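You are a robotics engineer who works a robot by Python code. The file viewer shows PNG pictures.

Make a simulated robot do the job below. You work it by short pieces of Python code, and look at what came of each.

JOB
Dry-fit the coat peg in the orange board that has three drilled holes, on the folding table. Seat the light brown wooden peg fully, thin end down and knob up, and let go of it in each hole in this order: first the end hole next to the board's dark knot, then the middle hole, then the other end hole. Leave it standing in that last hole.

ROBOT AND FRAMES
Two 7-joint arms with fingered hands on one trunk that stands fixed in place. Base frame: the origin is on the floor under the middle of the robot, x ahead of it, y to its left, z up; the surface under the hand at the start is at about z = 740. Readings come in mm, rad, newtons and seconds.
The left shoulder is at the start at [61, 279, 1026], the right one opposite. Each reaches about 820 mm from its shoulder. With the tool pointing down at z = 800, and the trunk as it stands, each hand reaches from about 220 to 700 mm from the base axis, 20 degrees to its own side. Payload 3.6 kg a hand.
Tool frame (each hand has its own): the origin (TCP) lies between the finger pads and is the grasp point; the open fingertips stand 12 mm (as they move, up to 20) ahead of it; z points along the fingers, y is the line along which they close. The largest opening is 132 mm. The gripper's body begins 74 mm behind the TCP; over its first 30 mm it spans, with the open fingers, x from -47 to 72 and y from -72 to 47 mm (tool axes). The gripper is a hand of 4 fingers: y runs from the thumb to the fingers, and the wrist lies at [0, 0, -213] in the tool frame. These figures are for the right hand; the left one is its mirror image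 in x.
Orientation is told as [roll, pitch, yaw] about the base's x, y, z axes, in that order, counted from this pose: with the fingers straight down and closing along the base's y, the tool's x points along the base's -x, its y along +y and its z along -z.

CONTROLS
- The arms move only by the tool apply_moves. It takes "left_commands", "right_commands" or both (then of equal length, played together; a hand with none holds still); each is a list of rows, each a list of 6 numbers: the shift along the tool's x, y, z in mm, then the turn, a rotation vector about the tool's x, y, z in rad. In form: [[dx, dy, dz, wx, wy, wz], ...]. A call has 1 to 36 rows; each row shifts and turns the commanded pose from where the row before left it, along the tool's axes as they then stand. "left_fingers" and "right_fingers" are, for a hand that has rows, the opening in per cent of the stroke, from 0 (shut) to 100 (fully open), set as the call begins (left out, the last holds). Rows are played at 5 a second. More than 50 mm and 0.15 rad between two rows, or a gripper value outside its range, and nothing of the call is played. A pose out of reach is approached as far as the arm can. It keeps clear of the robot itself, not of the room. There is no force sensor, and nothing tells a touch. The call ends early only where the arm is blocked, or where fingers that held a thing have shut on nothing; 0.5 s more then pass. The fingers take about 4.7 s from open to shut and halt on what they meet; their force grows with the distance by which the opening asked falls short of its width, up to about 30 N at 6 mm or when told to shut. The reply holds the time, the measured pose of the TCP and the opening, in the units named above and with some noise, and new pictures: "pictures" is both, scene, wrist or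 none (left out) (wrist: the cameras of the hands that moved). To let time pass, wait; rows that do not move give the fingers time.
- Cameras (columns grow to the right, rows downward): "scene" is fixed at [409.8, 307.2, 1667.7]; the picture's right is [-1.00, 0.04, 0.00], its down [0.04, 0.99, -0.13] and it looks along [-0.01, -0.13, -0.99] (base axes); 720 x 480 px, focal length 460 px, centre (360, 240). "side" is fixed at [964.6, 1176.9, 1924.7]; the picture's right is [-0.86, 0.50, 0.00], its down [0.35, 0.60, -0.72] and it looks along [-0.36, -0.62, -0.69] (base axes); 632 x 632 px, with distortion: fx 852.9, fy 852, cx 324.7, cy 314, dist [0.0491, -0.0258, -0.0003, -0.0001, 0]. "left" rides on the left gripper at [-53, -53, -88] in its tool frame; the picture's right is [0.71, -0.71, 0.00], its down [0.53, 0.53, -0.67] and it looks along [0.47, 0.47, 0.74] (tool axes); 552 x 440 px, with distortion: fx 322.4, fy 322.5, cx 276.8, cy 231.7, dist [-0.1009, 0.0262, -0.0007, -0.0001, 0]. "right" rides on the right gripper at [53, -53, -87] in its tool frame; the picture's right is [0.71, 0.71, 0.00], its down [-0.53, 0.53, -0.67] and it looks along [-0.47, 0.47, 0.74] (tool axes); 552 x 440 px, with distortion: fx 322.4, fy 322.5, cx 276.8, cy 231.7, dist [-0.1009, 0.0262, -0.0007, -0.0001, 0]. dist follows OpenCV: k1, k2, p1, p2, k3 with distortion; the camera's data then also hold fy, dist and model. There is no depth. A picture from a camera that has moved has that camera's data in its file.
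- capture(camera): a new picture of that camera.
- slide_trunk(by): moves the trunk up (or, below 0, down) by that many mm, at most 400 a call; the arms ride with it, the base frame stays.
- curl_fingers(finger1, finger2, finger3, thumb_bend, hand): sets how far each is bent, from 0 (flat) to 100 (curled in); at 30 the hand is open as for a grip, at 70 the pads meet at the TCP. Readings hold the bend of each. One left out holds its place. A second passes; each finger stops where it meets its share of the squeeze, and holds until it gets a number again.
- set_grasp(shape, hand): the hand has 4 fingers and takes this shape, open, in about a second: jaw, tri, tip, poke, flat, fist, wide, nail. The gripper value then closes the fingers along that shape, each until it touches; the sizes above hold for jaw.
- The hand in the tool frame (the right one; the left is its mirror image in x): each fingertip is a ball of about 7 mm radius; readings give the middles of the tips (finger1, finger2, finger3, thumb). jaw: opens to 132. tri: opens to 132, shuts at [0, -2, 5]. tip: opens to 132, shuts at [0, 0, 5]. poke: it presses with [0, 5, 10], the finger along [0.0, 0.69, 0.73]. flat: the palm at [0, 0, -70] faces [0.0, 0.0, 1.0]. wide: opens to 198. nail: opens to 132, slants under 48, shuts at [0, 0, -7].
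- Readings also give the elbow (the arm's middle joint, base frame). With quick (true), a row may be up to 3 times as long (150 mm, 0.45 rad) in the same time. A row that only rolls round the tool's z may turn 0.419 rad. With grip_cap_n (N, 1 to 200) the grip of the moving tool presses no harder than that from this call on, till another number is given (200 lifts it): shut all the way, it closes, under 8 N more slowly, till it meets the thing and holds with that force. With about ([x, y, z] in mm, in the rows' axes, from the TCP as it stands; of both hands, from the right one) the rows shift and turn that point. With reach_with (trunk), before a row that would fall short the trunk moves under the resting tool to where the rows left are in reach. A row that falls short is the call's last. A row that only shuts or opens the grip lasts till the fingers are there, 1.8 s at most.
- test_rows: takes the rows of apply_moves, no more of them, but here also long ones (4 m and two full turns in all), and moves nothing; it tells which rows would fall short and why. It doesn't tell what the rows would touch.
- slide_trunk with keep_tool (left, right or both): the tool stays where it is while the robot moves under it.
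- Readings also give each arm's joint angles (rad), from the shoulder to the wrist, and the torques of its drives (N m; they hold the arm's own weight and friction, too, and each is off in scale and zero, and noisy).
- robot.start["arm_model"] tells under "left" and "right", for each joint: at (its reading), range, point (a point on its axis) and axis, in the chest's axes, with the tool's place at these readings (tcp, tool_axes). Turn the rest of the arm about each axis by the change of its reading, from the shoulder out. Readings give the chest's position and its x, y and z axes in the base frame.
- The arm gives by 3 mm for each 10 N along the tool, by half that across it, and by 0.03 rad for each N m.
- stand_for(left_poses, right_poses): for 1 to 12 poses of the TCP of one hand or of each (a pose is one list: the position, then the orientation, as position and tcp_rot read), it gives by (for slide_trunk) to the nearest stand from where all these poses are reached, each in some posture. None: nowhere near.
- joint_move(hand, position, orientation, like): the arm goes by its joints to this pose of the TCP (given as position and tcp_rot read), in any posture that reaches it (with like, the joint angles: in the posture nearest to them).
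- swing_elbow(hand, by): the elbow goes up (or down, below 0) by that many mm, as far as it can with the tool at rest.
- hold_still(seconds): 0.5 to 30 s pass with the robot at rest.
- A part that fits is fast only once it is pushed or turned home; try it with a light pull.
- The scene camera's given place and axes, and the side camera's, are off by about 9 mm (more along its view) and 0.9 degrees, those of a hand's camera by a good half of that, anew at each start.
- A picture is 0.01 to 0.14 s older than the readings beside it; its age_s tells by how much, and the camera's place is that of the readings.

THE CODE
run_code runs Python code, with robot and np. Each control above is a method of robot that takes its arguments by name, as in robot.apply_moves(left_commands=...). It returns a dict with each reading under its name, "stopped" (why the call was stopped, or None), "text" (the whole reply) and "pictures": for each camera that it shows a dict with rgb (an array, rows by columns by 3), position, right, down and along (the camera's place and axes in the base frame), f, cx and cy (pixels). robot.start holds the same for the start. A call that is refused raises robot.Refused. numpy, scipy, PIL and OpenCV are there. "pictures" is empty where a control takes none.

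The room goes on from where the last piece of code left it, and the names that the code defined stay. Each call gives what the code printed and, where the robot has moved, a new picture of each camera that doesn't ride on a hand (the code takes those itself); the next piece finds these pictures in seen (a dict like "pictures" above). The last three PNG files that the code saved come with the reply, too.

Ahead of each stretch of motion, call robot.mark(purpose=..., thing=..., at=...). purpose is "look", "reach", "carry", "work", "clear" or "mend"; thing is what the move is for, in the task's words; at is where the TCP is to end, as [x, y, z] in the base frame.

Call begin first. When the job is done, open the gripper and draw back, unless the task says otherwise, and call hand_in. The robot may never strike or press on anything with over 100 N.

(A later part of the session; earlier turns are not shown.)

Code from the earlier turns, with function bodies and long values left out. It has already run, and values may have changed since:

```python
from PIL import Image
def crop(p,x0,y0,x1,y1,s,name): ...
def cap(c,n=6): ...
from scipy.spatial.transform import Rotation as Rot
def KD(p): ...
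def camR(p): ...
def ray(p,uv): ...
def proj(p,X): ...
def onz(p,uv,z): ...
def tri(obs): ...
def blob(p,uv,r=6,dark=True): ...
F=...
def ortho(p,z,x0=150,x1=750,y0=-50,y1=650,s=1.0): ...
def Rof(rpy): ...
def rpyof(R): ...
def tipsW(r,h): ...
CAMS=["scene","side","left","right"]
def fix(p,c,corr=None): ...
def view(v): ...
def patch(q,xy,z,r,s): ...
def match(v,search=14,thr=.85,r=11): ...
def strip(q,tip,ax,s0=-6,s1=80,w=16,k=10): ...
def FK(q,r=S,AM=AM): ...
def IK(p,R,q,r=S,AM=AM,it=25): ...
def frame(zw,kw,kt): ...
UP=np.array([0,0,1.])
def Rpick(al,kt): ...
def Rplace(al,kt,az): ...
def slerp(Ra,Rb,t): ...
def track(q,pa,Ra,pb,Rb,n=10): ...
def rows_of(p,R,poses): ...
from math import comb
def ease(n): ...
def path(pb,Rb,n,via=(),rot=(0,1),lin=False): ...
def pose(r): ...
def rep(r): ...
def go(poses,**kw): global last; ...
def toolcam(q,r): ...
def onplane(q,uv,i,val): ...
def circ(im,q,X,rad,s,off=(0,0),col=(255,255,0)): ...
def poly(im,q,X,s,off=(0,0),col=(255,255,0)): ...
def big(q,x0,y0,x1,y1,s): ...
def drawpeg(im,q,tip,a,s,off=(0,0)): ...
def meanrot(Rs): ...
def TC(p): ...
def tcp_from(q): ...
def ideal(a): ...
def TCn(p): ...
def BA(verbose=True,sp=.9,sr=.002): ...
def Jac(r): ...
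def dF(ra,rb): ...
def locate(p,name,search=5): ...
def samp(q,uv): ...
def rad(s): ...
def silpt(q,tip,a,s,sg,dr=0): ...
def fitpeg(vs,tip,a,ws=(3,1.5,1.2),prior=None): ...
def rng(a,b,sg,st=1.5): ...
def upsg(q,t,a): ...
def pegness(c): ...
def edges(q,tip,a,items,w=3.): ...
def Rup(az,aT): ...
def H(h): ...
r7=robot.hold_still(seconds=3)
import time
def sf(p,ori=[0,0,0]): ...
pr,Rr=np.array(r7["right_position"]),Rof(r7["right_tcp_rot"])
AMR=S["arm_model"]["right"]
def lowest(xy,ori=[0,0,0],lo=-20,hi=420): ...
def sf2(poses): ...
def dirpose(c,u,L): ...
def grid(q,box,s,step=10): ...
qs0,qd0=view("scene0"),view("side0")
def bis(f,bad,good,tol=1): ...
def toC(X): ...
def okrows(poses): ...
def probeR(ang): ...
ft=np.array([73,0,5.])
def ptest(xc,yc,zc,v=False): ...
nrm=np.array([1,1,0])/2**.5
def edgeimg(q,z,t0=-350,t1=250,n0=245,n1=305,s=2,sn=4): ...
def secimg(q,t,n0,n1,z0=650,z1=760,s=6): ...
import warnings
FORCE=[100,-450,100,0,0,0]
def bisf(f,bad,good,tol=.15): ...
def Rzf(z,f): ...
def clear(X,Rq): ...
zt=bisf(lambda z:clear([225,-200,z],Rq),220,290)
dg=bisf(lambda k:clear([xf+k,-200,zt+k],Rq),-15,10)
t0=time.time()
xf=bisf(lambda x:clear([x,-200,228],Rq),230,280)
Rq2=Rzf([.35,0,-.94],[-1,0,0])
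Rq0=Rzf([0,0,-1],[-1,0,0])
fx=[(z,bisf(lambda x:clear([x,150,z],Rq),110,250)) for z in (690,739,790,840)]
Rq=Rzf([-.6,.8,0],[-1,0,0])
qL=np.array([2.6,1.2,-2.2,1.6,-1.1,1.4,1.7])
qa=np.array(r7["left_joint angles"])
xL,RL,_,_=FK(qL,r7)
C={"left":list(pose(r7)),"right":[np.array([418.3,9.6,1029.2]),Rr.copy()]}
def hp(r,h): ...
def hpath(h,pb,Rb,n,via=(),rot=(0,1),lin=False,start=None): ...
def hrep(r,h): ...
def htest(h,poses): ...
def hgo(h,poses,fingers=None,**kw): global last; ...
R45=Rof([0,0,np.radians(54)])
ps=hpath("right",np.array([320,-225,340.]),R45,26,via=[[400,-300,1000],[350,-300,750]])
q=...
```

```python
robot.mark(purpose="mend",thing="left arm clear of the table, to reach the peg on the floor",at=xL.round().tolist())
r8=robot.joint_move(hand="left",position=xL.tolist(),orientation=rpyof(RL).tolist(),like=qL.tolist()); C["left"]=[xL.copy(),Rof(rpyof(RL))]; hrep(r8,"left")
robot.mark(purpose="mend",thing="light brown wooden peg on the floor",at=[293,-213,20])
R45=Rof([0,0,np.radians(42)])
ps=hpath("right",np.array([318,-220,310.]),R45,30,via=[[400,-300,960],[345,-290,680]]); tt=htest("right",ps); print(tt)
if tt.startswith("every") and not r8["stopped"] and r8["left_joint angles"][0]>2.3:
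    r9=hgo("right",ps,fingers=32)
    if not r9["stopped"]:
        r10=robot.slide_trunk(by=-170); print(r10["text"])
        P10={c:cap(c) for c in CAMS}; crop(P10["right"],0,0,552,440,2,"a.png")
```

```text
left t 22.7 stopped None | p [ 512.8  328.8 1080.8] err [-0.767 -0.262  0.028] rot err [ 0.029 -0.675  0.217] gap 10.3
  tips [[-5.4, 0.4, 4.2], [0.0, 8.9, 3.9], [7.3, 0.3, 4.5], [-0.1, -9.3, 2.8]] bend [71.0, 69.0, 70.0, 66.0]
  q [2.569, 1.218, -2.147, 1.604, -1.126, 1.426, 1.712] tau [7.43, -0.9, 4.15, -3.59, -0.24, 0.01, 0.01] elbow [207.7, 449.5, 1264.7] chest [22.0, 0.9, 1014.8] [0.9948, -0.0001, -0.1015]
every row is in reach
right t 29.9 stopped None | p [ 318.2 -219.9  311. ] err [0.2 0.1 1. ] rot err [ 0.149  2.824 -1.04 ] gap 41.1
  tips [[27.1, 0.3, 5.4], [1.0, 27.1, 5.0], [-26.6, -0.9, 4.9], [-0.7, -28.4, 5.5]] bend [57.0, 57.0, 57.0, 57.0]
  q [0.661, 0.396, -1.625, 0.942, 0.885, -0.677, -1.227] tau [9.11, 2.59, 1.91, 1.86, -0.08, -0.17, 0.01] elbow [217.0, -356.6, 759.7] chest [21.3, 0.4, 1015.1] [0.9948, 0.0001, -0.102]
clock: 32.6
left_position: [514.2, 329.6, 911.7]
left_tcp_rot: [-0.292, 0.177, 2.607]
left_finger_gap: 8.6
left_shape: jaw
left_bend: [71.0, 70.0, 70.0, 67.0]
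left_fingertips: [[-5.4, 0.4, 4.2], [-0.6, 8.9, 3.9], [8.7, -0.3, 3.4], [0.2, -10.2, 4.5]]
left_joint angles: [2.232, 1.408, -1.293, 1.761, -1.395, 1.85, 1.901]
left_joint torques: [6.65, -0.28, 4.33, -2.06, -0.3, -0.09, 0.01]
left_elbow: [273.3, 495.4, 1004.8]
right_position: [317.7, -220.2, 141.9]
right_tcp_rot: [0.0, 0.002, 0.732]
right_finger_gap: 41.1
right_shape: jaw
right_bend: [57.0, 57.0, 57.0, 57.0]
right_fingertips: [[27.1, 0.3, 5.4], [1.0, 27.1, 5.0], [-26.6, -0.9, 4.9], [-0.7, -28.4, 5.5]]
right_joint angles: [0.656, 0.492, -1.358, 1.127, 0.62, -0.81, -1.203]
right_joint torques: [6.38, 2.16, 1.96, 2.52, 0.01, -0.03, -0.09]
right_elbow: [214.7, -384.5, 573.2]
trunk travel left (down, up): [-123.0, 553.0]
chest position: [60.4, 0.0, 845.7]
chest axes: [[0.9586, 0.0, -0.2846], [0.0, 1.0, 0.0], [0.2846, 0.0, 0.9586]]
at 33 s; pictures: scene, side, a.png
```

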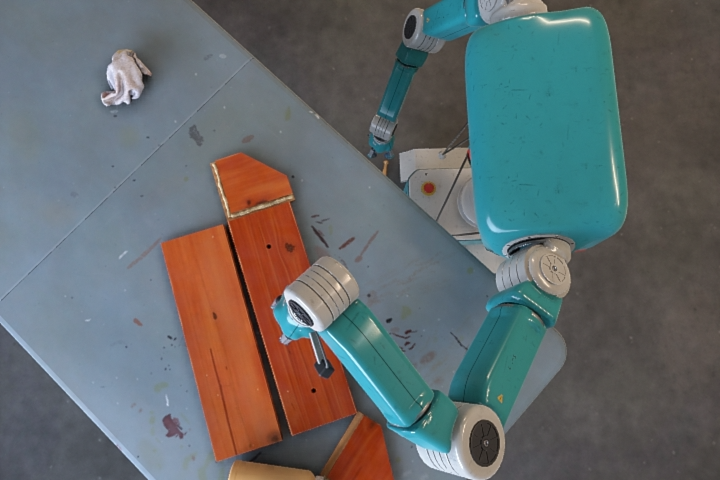

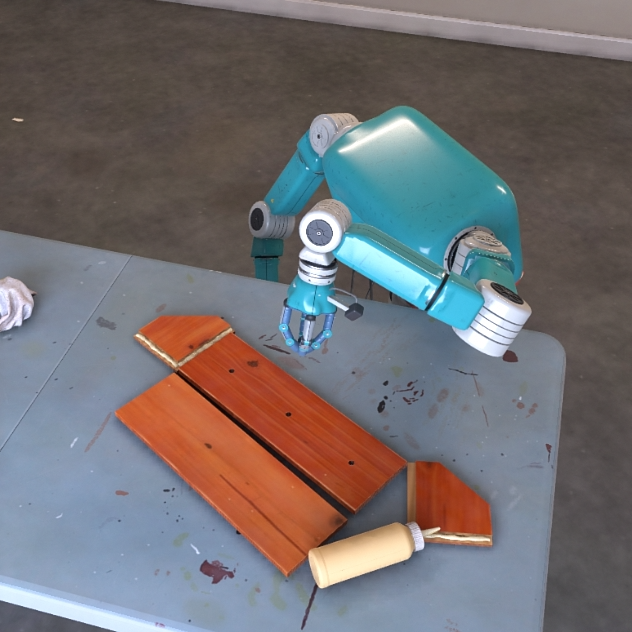

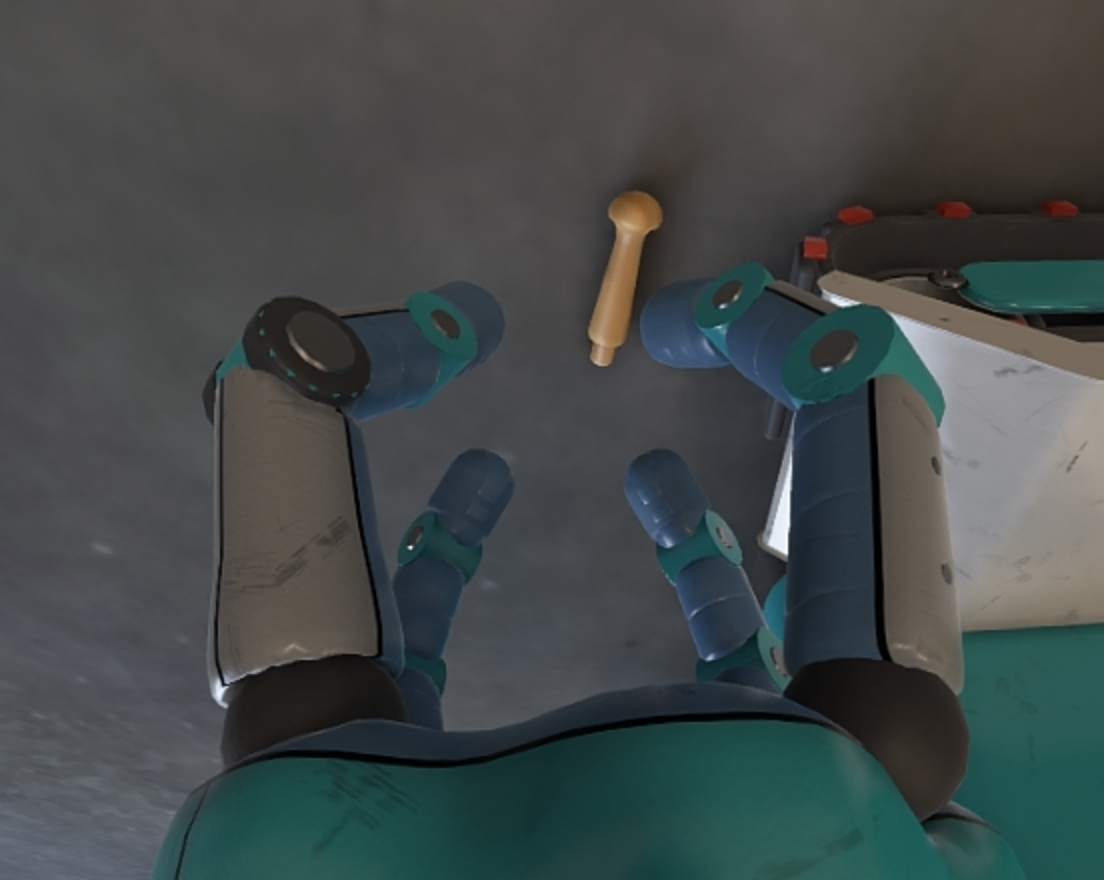

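```python
C["right"][0]=C["right"][0]-UP*170; C["left"][0]=C["left"][0]-UP*170
qr=fix(P10["right"],"right")
kn_,tp_=onz(qr,(317.5,105.7),10),onz(qr,(300,179),7.4); print(kn_,tp_,np.linalg.norm(kn_-tp_),tri([(qr,(317.5,105.7)),(qs0,(385.5,162))]))
LOW=[100,-450,125,0,0,0]; HIGH=dirpose(np.array([105,-275,859.]),(.3,-.4,1),550)[0]
print(sf2([LOW]),sf2([HIGH]),sf2([LOW,HIGH]))
def cl(p,Rq): return sf2([LOW,HIGH,list(p)+list(rpyof(Rq))]) is not None
print("extent z",bisf(lambda z:cl([225,-200,z],R45),230,290)-243.6)
for yaw in (36,45,81,90):
    Rq=Rof([0,0,np.radians(yaw)]); print("yaw",yaw,[(z,round(bisf(lambda x:sf2([[x,-200,z]+list(rpyof(Rq))]) is not None,260,330,.5),1)) for z in (200,120,60,25)])
Rq=Rzf([-.7,.55,.45],[0,0,1])@Rot.from_euler("z",45,degrees=True).as_matrix()
for xy in [(110,280),(140,280),(130,300),(160,260)]:
    z=bisf(lambda z:cl([xy[0],xy[1],z],Rq),860,700,1); print(xy,z,(np.r_[xy,z]+ideal(27.5)@Rq.T).round().tolist())
print(FK(r10["left_joint angles"],r10)[2][:3],FK(r10["left_joint angles"],r10)[3][1])
crop(P10["scene"],470,215,590,335,8,"a.png")
```

```text
[ 290.254 -213.428   10.   ] [ 303.223 -149.538    7.4  ] 65.24495535568381 (array([ 290.912, -213.386,    9.941]), [array([-0.9,  0.1]), array([ 0.2, -0. ])])
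-100.0 100.0 0.0
extent z 11.653906250000006
yaw 36 [(200, 298.1), (120, 298.1), (60, 298.1), (25, 298.1)]
yaw 45 [(200, 297.3), (120, 297.3), (60, 297.3), (25, 297.3)]
yaw 81 [(200, 311.0), (120, 311.3), (60, 311.3), (25, 311.3)]
yaw 90 [(200, 311.8), (120, 311.8), (60, 311.8), (25, 311.8)]
(110, 280) nan [[88.0, 273.0, nan], [112.0, 303.0, nan], [125.0, 293.0, nan], [101.0, 262.0, nan]]
(140, 280) nan [[118.0, 273.0, nan], [142.0, 303.0, nan], [155.0, 293.0, nan], [131.0, 262.0, nan]]
(130, 300) nan [[108.0, 293.0, nan], [132.0, 323.0, nan], [145.0, 313.0, nan], [121.0, 282.0, nan]]
(160, 260) nan [[138.0, 253.0, nan], [162.0, 283.0, nan], [175.0, 273.0, nan], [151.0, 242.0, nan]]
[[ 79.012 214.5   841.635]
 [102.977 272.994 866.838]
 [148.534 345.421 904.758]] [-0.375 -0.233  0.897]
at 35 s; pictures: scene, side, a.png
```

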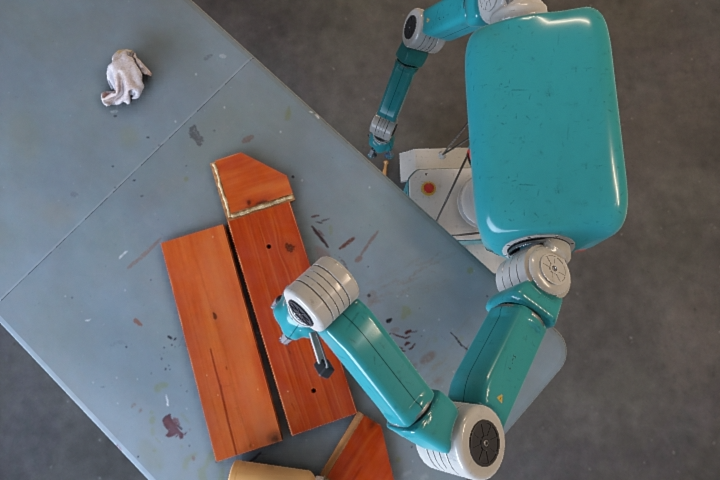

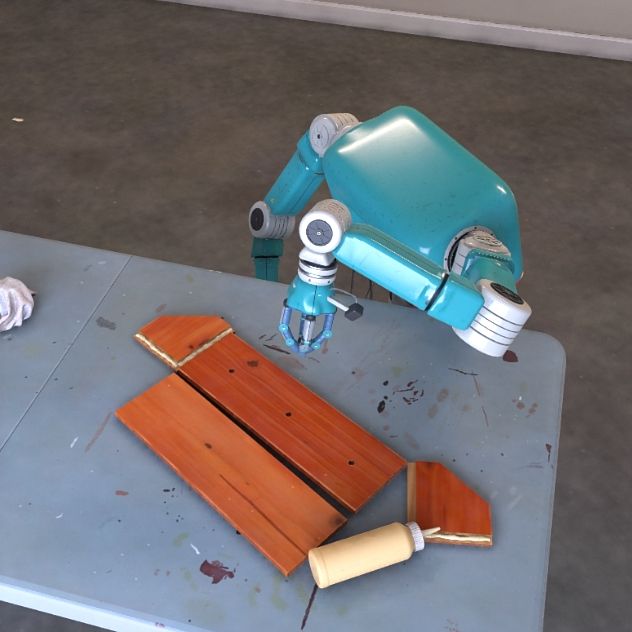

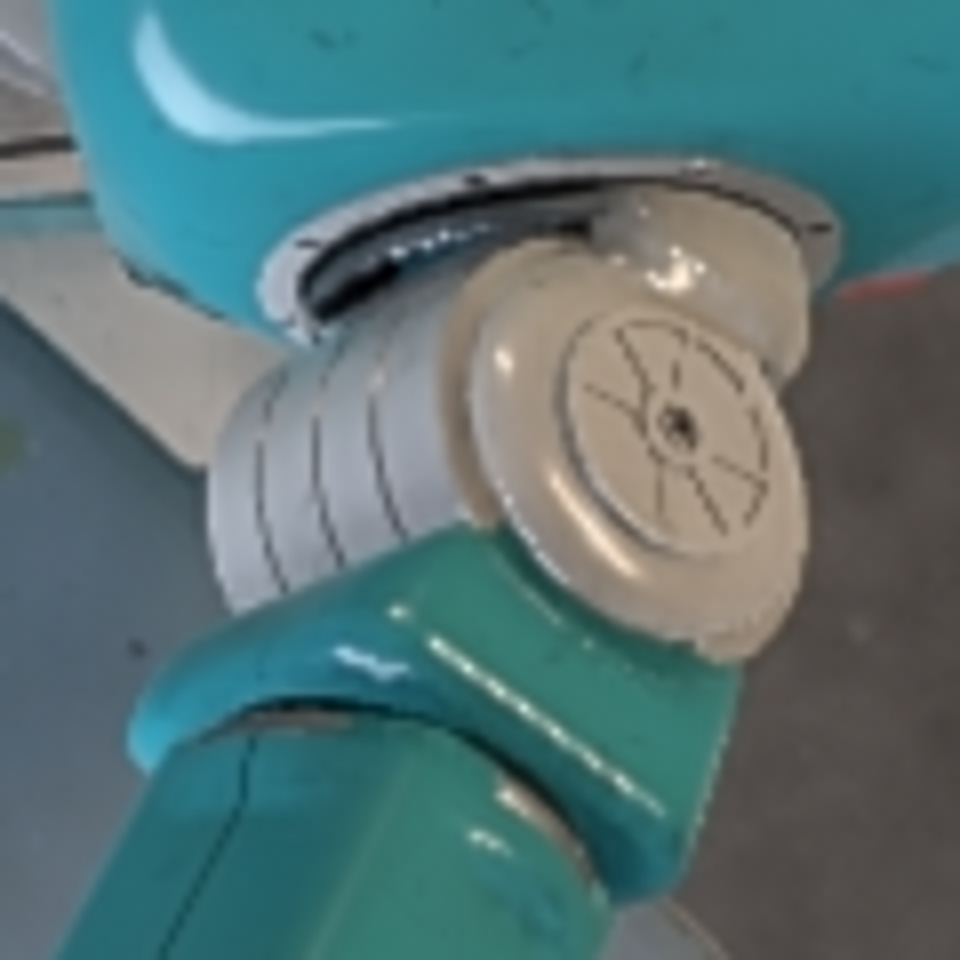

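```python
t0=time.time()
zq=np.array([-.62,.68,.39]); zq/=np.linalg.norm(zq)
Rq=Rot.align_vectors([zq],[[0,0,-1]])[0].as_matrix()@Rof([0,0,np.radians(42)])
print((ideal(27.5)@Rq.T).round(),(np.array([[-50,0,-32],[0,50,-32],[50,0,-32],[0,-50,-32]])@Rq.T).round())
for xy in [(105,280),(135,285),(115,305),(150,300),(140,262)]:
    print(xy,htest("right",[(np.array([380,-200,450.]),R45),(np.array([330,100,600.]),slerp(R45,Rq,.6)),(np.array([230,290,700.]),Rq),(np.r_[xy,700.],Rq),(np.r_[xy,860.],Rq)]),round(time.time()-t0))
```

```text
[[ 17.  22.   2.]
 [  4.  -4.  27.]
 [-23. -15.   2.]
 [-10.  11. -23.]] [[ 57.  12. -13.]
 [ 33. -36.  34.]
 [-17. -56. -12.]
 [  6.  -8. -59.]]
(105, 280) right hand would fall short: row 3, 4, 5 (row 3: the arm would meet the robot's body; short by 20.0 mm and 0.07 rad; no clear posture reaches the last pose from here; with reach_with the robot looks for a place from which the rows are in reach) 2
(135, 285) right hand would fall short: row 3, 4, 5 (row 3: the arm would meet the robot's body; short by 20.0 mm and 0.07 rad; no clear posture reaches the last pose from here; with reach_with the robot looks for a place from which the rows are in reach) 3
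(115, 305) right hand would fall short: row 3, 4, 5 (row 3: the arm would meet the robot's body; short by 20.0 mm and 0.07 rad; no clear posture reaches the last pose from here; with reach_with the robot looks for a place from which the rows are in reach) 3
(150, 300) right hand would fall short: row 3, 4, 5 (row 3: the arm would meet the robot's body; short by 20.0 mm and 0.07 rad; no clear posture reaches the last pose from here; with reach_with the robot looks for a place from which the rows are in reach) 4
(140, 262) right hand would fall short: row 3, 4, 5 (row 3: the arm would meet the robot's body; short by 20.0 mm and 0.07 rad; no clear posture reaches the last pose from here; with reach_with the robot looks for a place from which the rows are in reach) 4
at 37 s; pictures: scene, side
```

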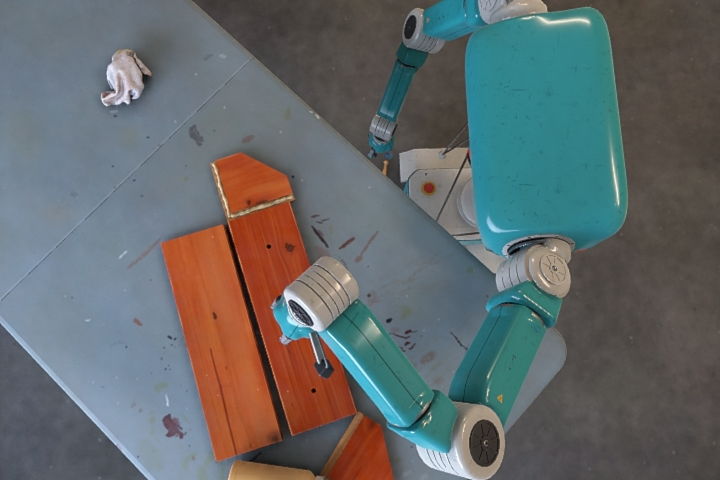

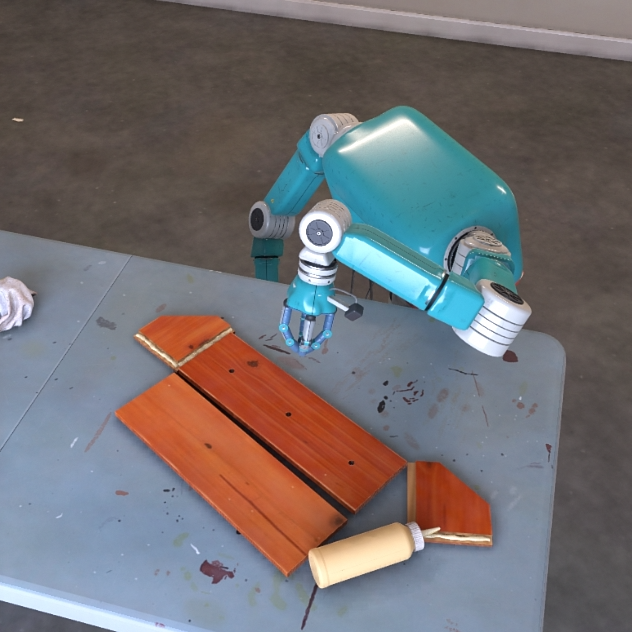

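```python
_,_,pts,axs=FK(r10["left_joint angles"],r10); j2,a2=pts[1],axs[1]
box=(470,215,590,335); q=fix(P10["scene"],"scene"); im=big(q,*box,8); e1=np.cross(a2,UP); e1/=np.linalg.norm(e1); e2=np.cross(a2,e1); th=np.linspace(0,2*np.pi,60)
for h_,col in[(48,(0,255,0)),(-40,(255,255,0)),(-55,(255,0,0))]: poly(im,q,j2+a2*h_+48*(np.outer(np.cos(th),e1)+np.outer(np.sin(th),e2)),8,box[:2],col)
Image.fromarray(im).save("a.png")
LOWL=[100,450,125,0,0,0]; HIGHL=dirpose(np.array([105,275,859.]),(.3,.4,1),550)[0]
def cll(p,Rq): return robot.stand_for(left_poses=[[float(v) for v in x] for x in[LOWL,HIGHL,list(p)+list(rpyof(Rq))]])["by"] is not None
t0=time.time()
_,_,ptr,axr=FK(r10["right_joint angles"],r10,AMR); print(ptr[1],axr[1])
for u,z in[((1,0,.35),(-.8,-.55,-.25)),((.7,0,.7),(-.55,-.55,-.6)),((0,0,1),(0,-.55,-.83)),((-.5,0,.85),(.2,-.55,-.8))]:
    u=np.array(u)/np.linalg.norm(u); Rq=Rzf(z,[0,1,.1])
    print("left hand at right shoulder",u,bisf(lambda L:cll(ptr[1]+u*L,Rq),5,130,1),round(time.time()-t0))
sh=np.array([84.5,277,860.])
for u,z in[((.4,.25,-.88),(-.7,-.4,.6)),((.7,.4,-.6),(-.9,-.4,.1)),((.7,.4,-.6),(-.5,-.8,.3)),((.9,.4,0),(-.7,-.7,-.2)),((0,.5,-.85),(0,-.85,.5))]:
    u=np.array(u)/np.linalg.norm(u); Rq=Rzf(z,[0,.1,1])
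    print("own shoulder",u,bisf(lambda L:cll(sh+u*L,Rq),5,140,1),round(time.time()-t0))
```

```text
[  91.865 -281.387  842.01 ] [-0.925 -0.18  -0.334]
left hand at right shoulder [0.944 0.    0.33 ] nan 2
left hand at right shoulder [0.707 0.    0.707] nan 2
left hand at right shoulder [0. 0. 1.] nan 2
left hand at right shoulder [-0.507  0.     0.862] nan 2
own shoulder [ 0.401  0.25  -0.881] 84.892578125 3
own shoulder [ 0.697  0.398 -0.597] 85.419921875 4
own shoulder [ 0.697  0.398 -0.597] 68.017578125 5
own shoulder [0.914 0.406 0.   ] 61.162109375 6
own shoulder [ 0.     0.507 -0.862] 73.818359375 8
at 40 s; pictures: scene, side, a.png
```

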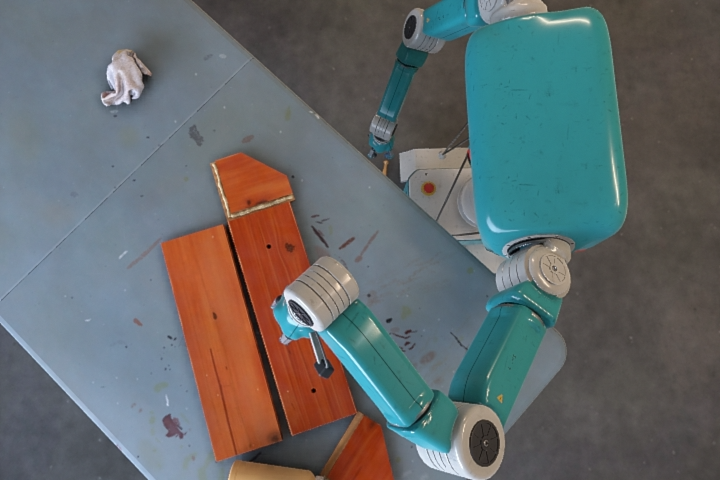

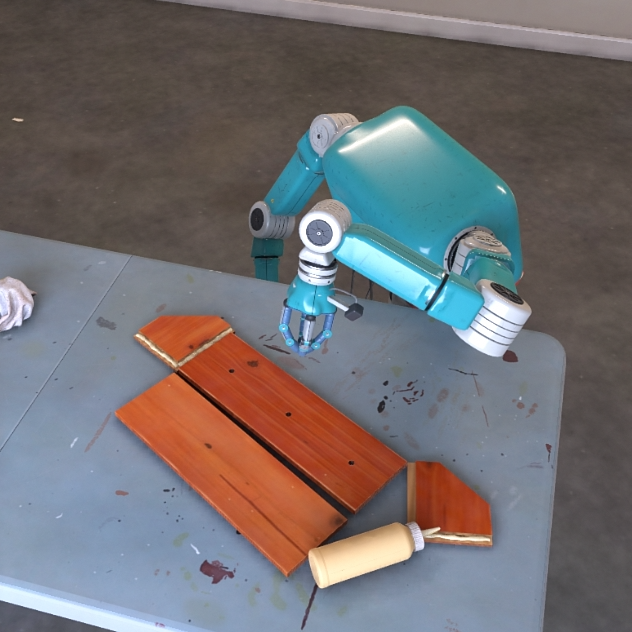

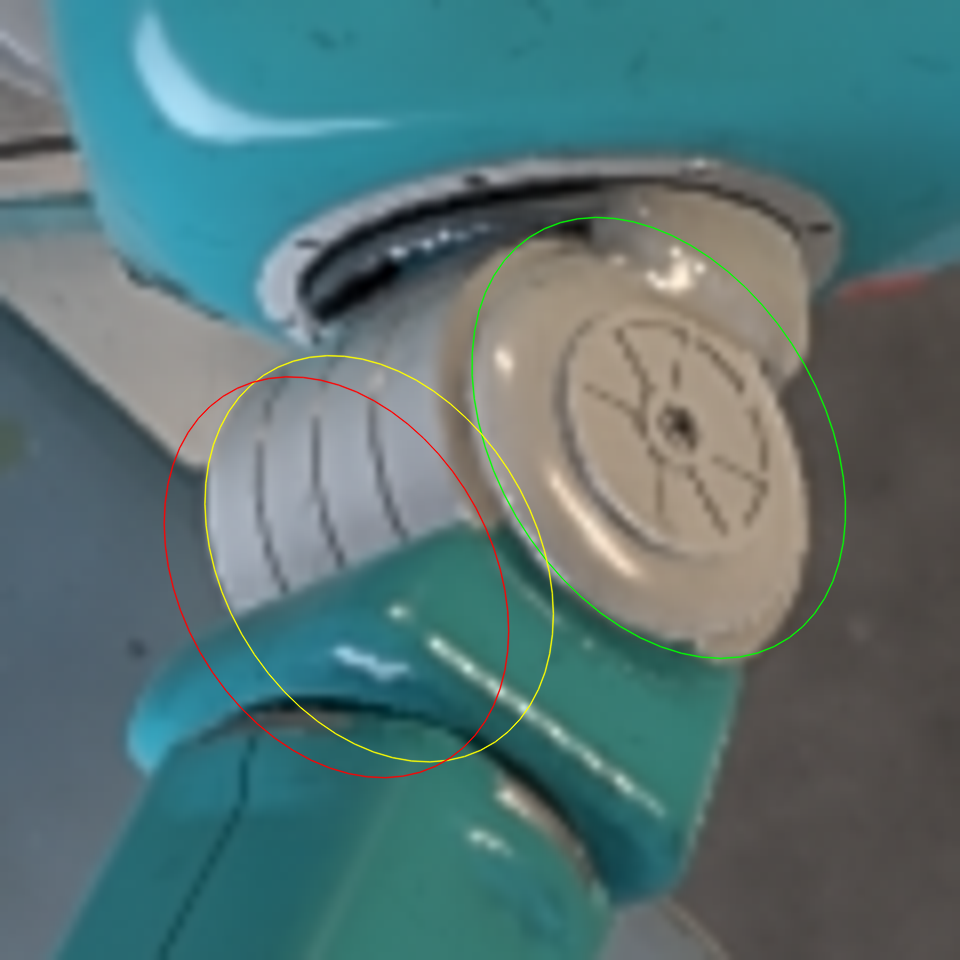

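```python
robot.mark(purpose="mend",thing="light brown wooden peg on the floor",at=[298,-213,18])
r11=robot.slide_trunk(by=-42,keep_tool="left"); C["right"][0]=C["right"][0]-UP*42
hrep(r11,"left"); hrep(r11,"right")
def corner(r):
    c=r["chest position"]; a=r["chest axes"][0]; return (c[0]+114.3/a[0]+(c[2]-739)*a[2]/a[0]+199)/2**.5
print("corner n",corner(r11))
P11={c:cap(c) for c in CAMS}; crop(P11["right"],0,0,552,440,2,"a.png")
Rk=Rof([0,0,np.radians(40)])
for x,z in[(299,20),(299,18),(299,16),(299,14),(297,18),(295,18)]:
    print(x,z,htest("right",hpath("right",np.array([x,-213.,z]),Rk,8,via=[[x,-213,60]])))
print([blob(P11["scene"],F["h1"]["scene"]),F["h1"]["scene"]])
```

```text
left t 41.0 stopped None | p [514.2 329.4 910.6] err [ 0.633  0.338 -0.172] rot err [-0.651  2.048 -3.133] gap 8.6
  tips [[-5.4, 0.4, 4.2], [-0.6, 8.9, 3.9], [8.7, -0.3, 3.4], [0.2, -10.2, 4.5]] bend [71.0, 70.0, 70.0, 67.0]
  q [2.363, 1.395, -1.244, 1.686, -1.372, 1.97, 1.878] tau [6.36, -0.52, 4.07, -2.42, -0.31, 0.03, -0.04] elbow [289.2, 488.3, 973.0] chest [73.0, -0.2, 802.7] [0.9387, 0.0, -0.3449]
right t 41.0 stopped None | p [ 317.8 -220.7   99.8] err [-0.2 -0.7  1.8] rot err [-1.785  6.466 -0.047] gap 41.1
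  tips [[27.1, 0.3, 5.4], [1.0, 27.1, 5.0], [-26.6, -0.9, 4.9], [-0.7, -28.4, 5.5]] bend [57.0, 57.0, 57.0, 57.0]
  q [0.641, 0.506, -1.251, 1.173, 0.55, -0.857, -1.236] tau [6.16, 2.29, 1.54, 2.33, 0.05, 0.0, -0.05] elbow [209.5, -387.6, 522.0] chest [73.0, -0.2, 802.7] [0.9387, 0.0, -0.3449]
corner n 261.8835688068832
299 20 every row is in reach
299 18 every row is in reach
299 16 every row is in reach
299 14 every row is in reach
297 18 right hand would fall short: row 6, 7 (row 6: the arm would meet the robot's body; short by 8.0 mm and 0.0 rad; no clear posture reaches the last pose from here; with reach_with the robot looks for a place from which the rows are in reach)
295 18 right hand would fall short: row 5, 6, 7 (row 5: the arm would meet the robot's body; short by 3.0 mm and 0.0 rad; no clear posture reaches the last pose from here; with reach_with the robot looks for a place from which the rows are in reach)
[array([268.403, 246.085]), array([268.436, 246.084])]
at 42 s; pictures: scene, side, a.png
```

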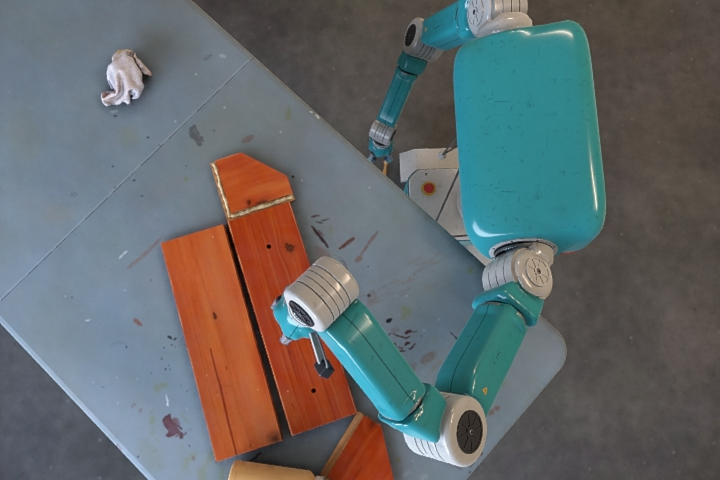

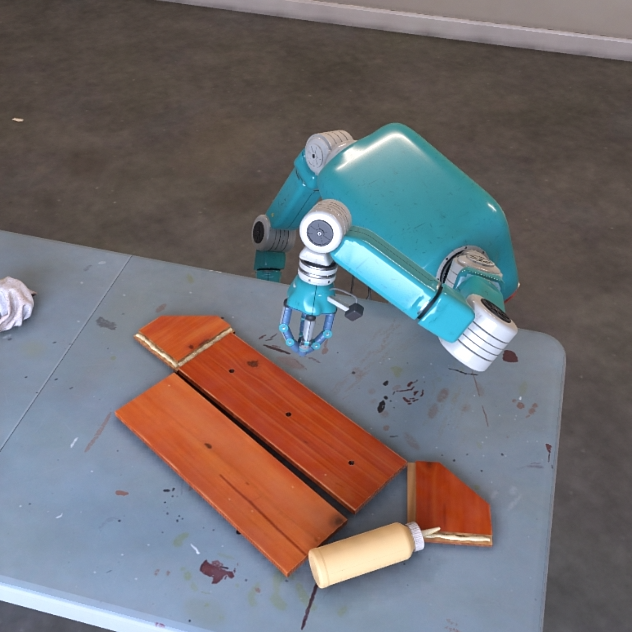

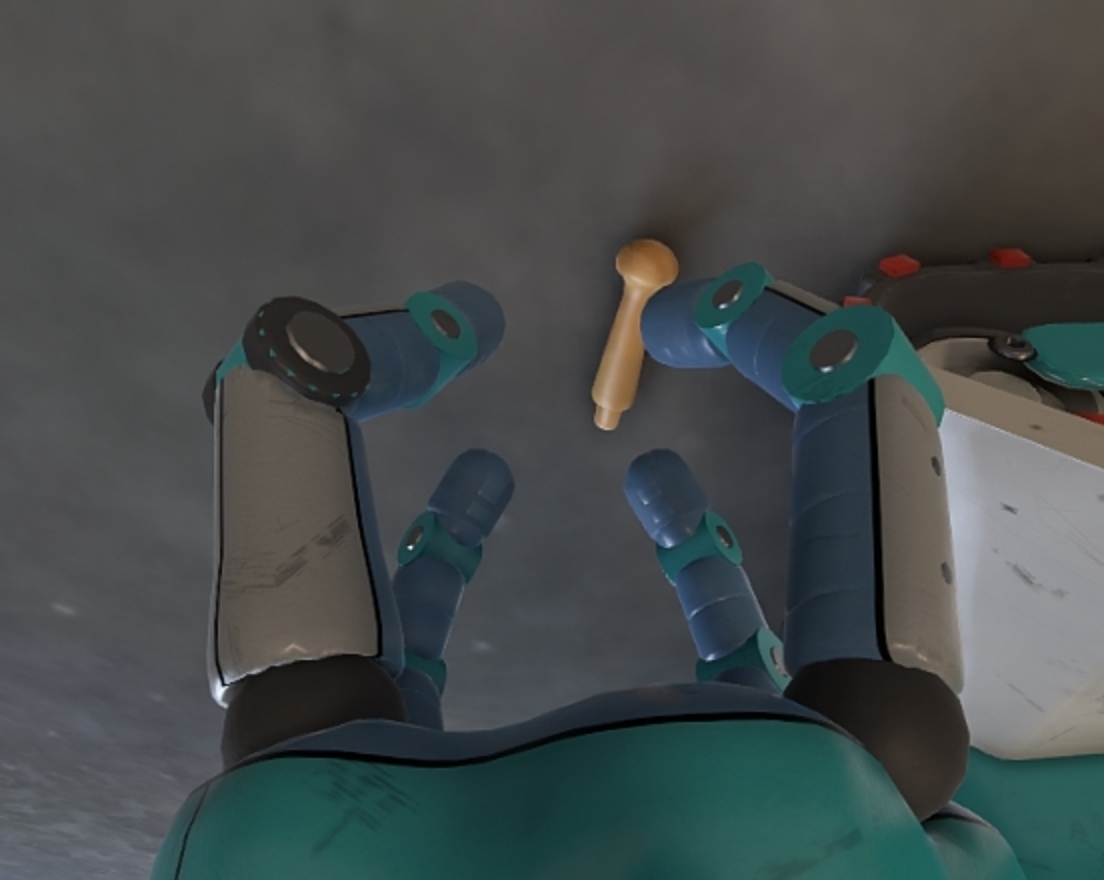

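```python
Rk=Rof([0,0,np.radians(46)])
ps=hpath("right",np.array([299.3,-212.5,17.5]),Rk,12,via=[[301,-213,55],[299.3,-212.5,30]]); tt=htest("right",ps); print(tt)
if tt.startswith("every"):
    r12=hgo("right",ps); print(corner(r12))
    P12={c:cap(c,3) for c in ["right","scene"]}; crop(P12["right"],130,80,430,340,4,"a.png")
```

```text
every row is in reach
right t 46.2 stopped None | p [ 298.4 -212.5   19.1] err [-0.9  0.   1.6] rot err [2.754 4.292 0.146] gap 41.1
  tips [[27.1, 0.3, 5.4], [1.0, 27.1, 5.0], [-26.6, -0.9, 4.9], [-0.7, -28.4, 5.5]] bend [57.0, 57.0, 57.0, 57.0]
  q [0.674, 0.131, -1.274, 0.377, 0.778, -0.466, -1.641] tau [6.64, 0.35, 0.69, 1.51, -0.07, -0.06, -0.04] elbow [203.0, -273.1, 501.9] chest [73.1, -0.1, 802.6] [0.9386, -0.0001, -0.3449]
261.98767301293236
at 46 s; pictures: scene, side, a.png
```

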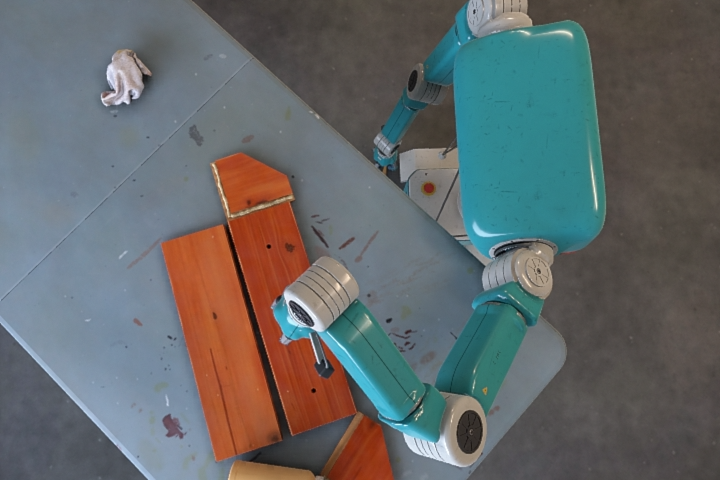

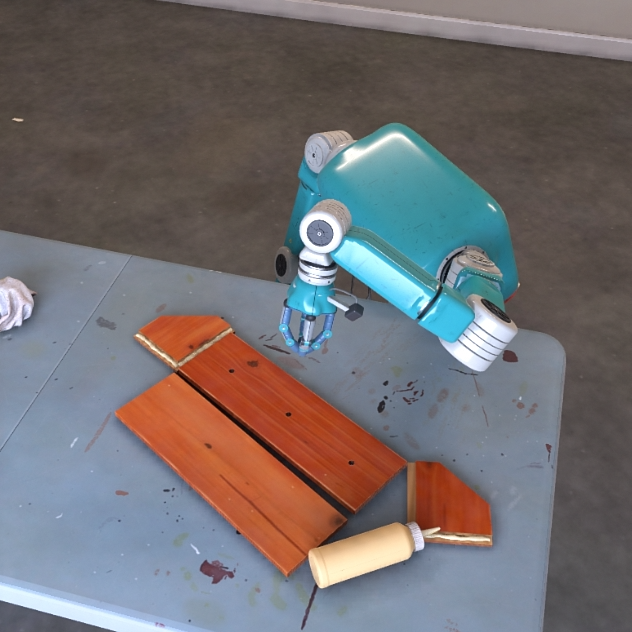

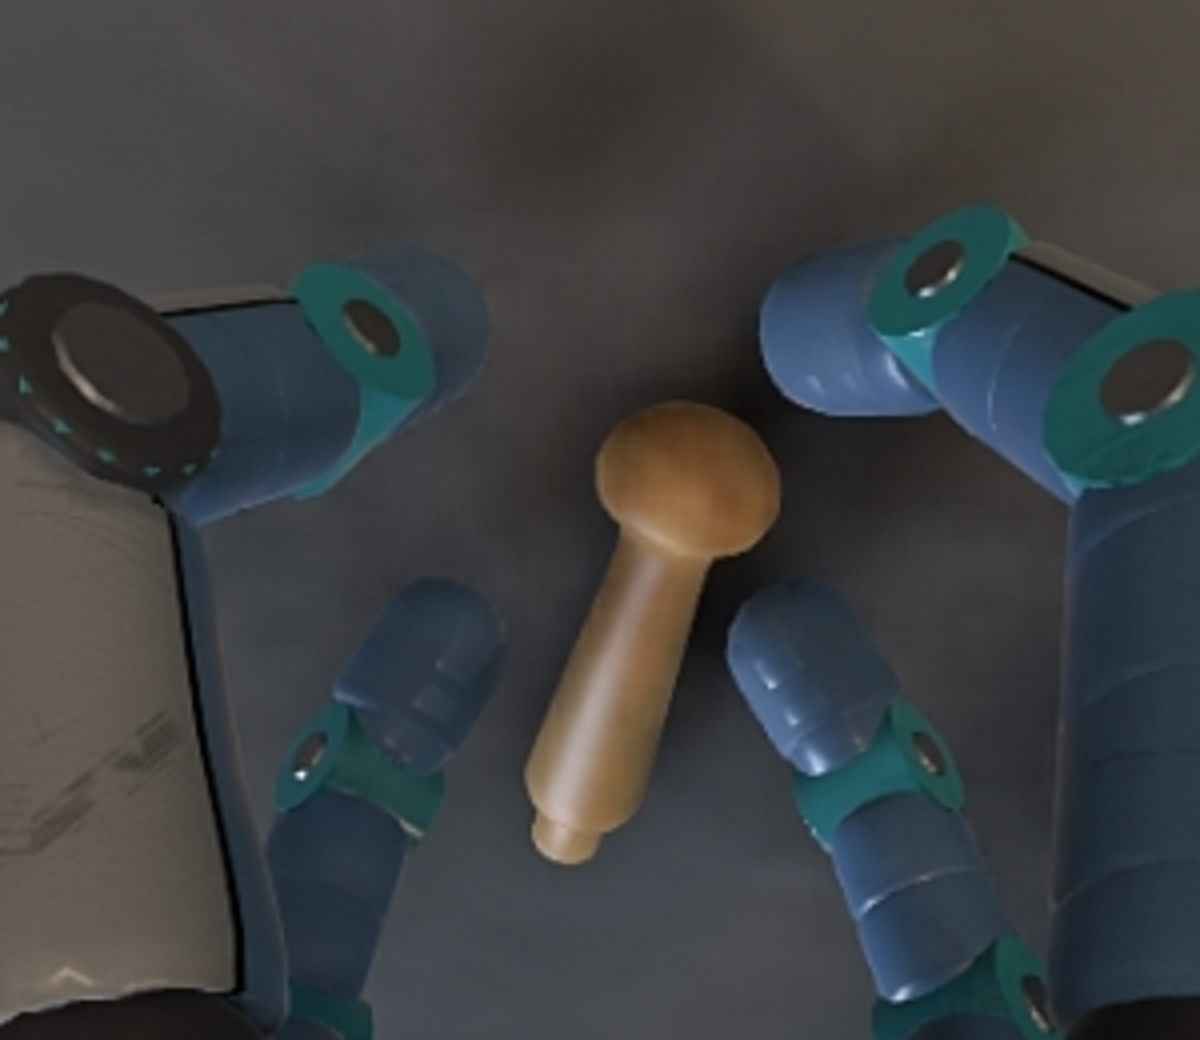

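```python
p1=np.array([299.8,-212.5,15.])
ps=hpath("right",p1,Rk,4,lin=True); Rk2=Rof([0,0,np.radians(15)])
ps+=hpath("right",np.array([242,-345,15.]),Rk2,16,via=[[298,-270,15]],start=(p1,Rk),rot=(.15,1))
tt=htest("right",ps); print(tt)
if tt.startswith("every"):
    robot.mark(purpose="mend",thing="light brown wooden peg on the floor, away from the base",at=[242,-345,15])
    r13=hgo("right",ps,fingers=19.5,grip_cap_n=5); print(corner(r13))
    P13={c:cap(c,4) for c in ["right","scene"]}; crop(P13["right"],130,80,430,340,4,"a.png")
```

```text
right hand would fall short: row 8, 9, 10, 11, 12, 13, 14, 15, 16, 17, 18, 19 (row 8: the arm would meet the robot's body; short by 7.0 mm and 0.017 rad; another posture of the arm reaches the last pose; with reach_with the robot looks for a place from which the rows are in reach)
at 48 s; pictures: scene, side
```

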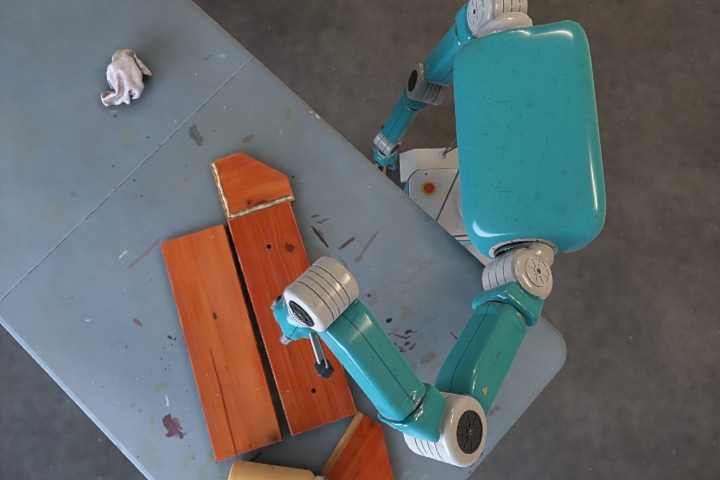

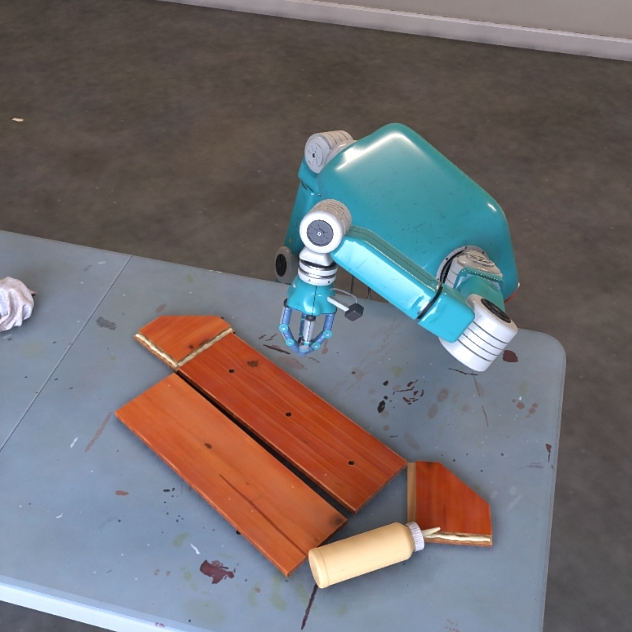

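```python
p1=np.array([300.5,-212.5,15.])
ps=hpath("right",p1,Rk,4,lin=True); Rk2=Rof([0,0,np.radians(20)])
ps+=hpath("right",np.array([258,-350,15.]),Rk2,16,via=[[304,-262,15],[296,-300,15]],start=(p1,Rk),rot=(.35,1))
tt=htest("right",ps); print(tt)
if tt.startswith("every"):
    robot.mark(purpose="mend",thing="light brown wooden peg on the floor, away from the base",at=[258,-350,15])
    r13=hgo("right",ps,fingers=19.5,grip_cap_n=5); print(corner(r13))
    P13={c:cap(c,4) for c in ["right","scene"]}; crop(P13["right"],130,80,430,340,4,"a.png")
```

```text
every row is in reach
right t 55.5 stopped None | p [ 256.7 -351.3   17.1] err [-1.3 -1.3  2.1] rot err [2.034 6.072 4.924] gap 26.5
  tips [[18.8, 0.4, 5.2], [0.2, 18.4, 5.2], [-19.2, 0.3, 5.0], [0.3, -18.4, 5.3]] bend [63.0, 62.0, 63.0, 62.0]
  q [0.506, 0.429, -1.14, 0.588, 0.86, -0.393, -1.44] tau [3.55, 4.34, 0.69, 1.27, -0.02, -0.06, -0.07] elbow [165.8, -373.4, 504.9] chest [73.1, -0.2, 802.3] [0.9385, 0.0, -0.3454]
262.0491997053245
at 56 s; pictures: scene, side, a.png
```

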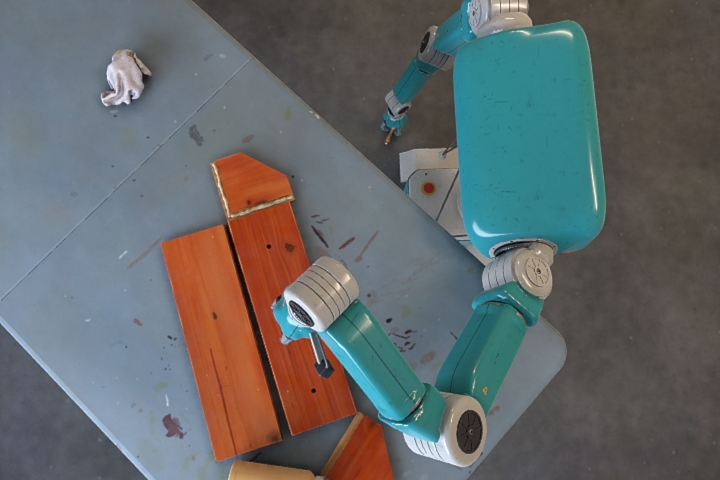

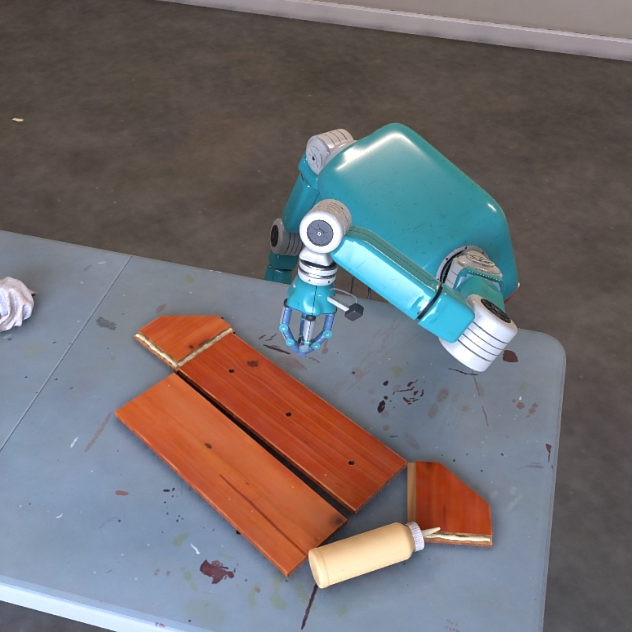

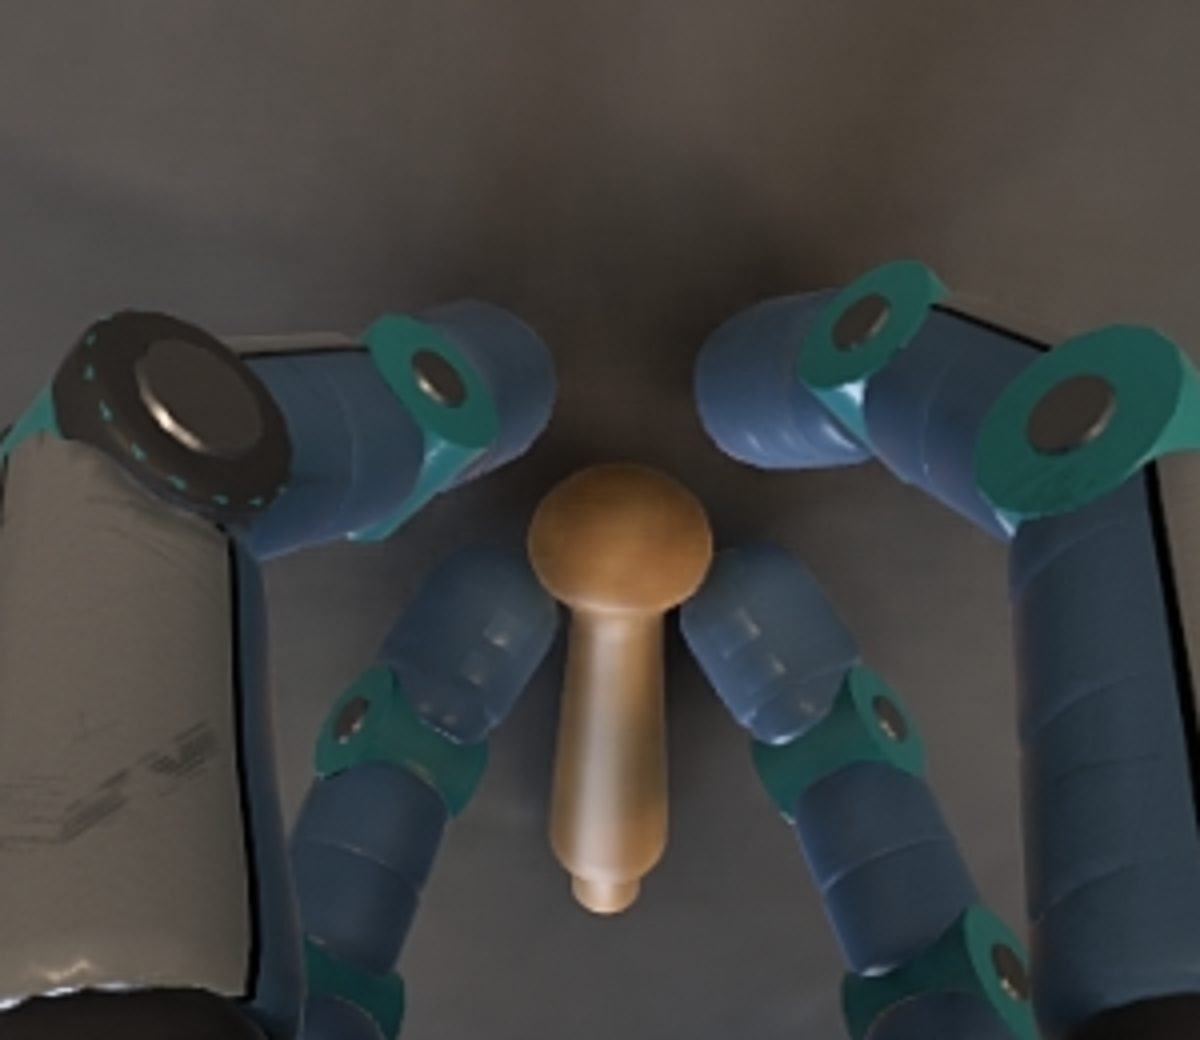

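```python
robot.mark(purpose="mend",thing="light brown wooden peg on the floor",at=[275,-313,2])
r14=robot.set_grasp(shape="nail",hand="right"); hrep(r14,"right")
P14={c:cap(c,4) for c in ["right","scene"]}
qr=fix(P14["right"],"right")
a_=np.array([-np.cos(np.radians(65)),-np.sin(np.radians(65)),.04]); a_/=np.linalg.norm(a_); t_=onz(qr,(284.5,214),10)-a_*66
flo=lambda t,b:[(t[2]-7.4)/.05,(b[2]-.04)/.002]
ALL=rng(3,8,2)+rng(15,55,2)
tf,af=fitpeg([(qr,ALL,.2)],t_,a_,prior=lambda t,b:flo(t,b)+[((t-t_)@a_)/.3]); print(tf,af)
im=big(qr,130,80,430,340,3); drawpeg(im,qr,tf,af,3,(130,80)); Image.fromarray(im).save("a.png")
yaw=np.arctan2(-af[1],-af[0]); Rf=Rof([0,0,yaw]); G=tf+af*29
if np.linalg.norm(tf-t_)<6:
    ps=hpath("right",np.r_[G[:2],30.],Rf,16,via=[C["right"][0]+UP*22,np.r_[G[:2],36.]]); tt=htest("right",ps+[(np.r_[G[:2],-2.],Rf)]); print(np.degrees(yaw),G,tt)
    if tt.startswith("every"):
        r15=hgo("right",ps,fingers=22,grip_cap_n=10)
        P15={c:cap(c,4) for c in ["right","scene"]}; qr=fix(P15["right"],"right")
        im=big(qr,0,0,552,440,2); drawpeg(im,qr,tf,af,2); Image.fromarray(im).save("b.png")
```

```text
right t 56.5 stopped None | p [ 256.6 -351.    17. ] err [-1.4 -1.   2. ] rot err [2.973 6.416 4.922] gap 126.2
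  tips [[91.7, 0.0, -6.6], [0.6, 67.2, 7.2], [-89.7, -0.5, -4.7], [0.0, -69.1, 6.1]] bend [10.0, 33.0, 11.0, 32.0]
  q [0.504, 0.429, -1.14, 0.588, 0.862, -0.391, -1.443] tau [4.1, 3.45, 0.61, 0.91, -0.12, -0.15, 0.04] elbow [165.8, -373.4, 504.9] chest [73.1, -0.2, 802.2] [0.9384, 0.0, -0.3455]
fit rms 0.99 dr [0.489] sd [0.163 0.274 0.05  0.169 0.101]
[ 286.521 -286.48     7.4  ] [-0.427 -0.904  0.04 ]
64.72874991167443 [ 274.15  -312.683    8.562] right hand would fall short: row 17 (row 17: the arm is stretched; short by 7.0 mm and 0.0 rad; the last pose is in reach with the trunk moved by -50.0 mm; with reach_with the robot looks for a place from which the rows are in reach)
at 57 s; pictures: scene, side, a.png
```

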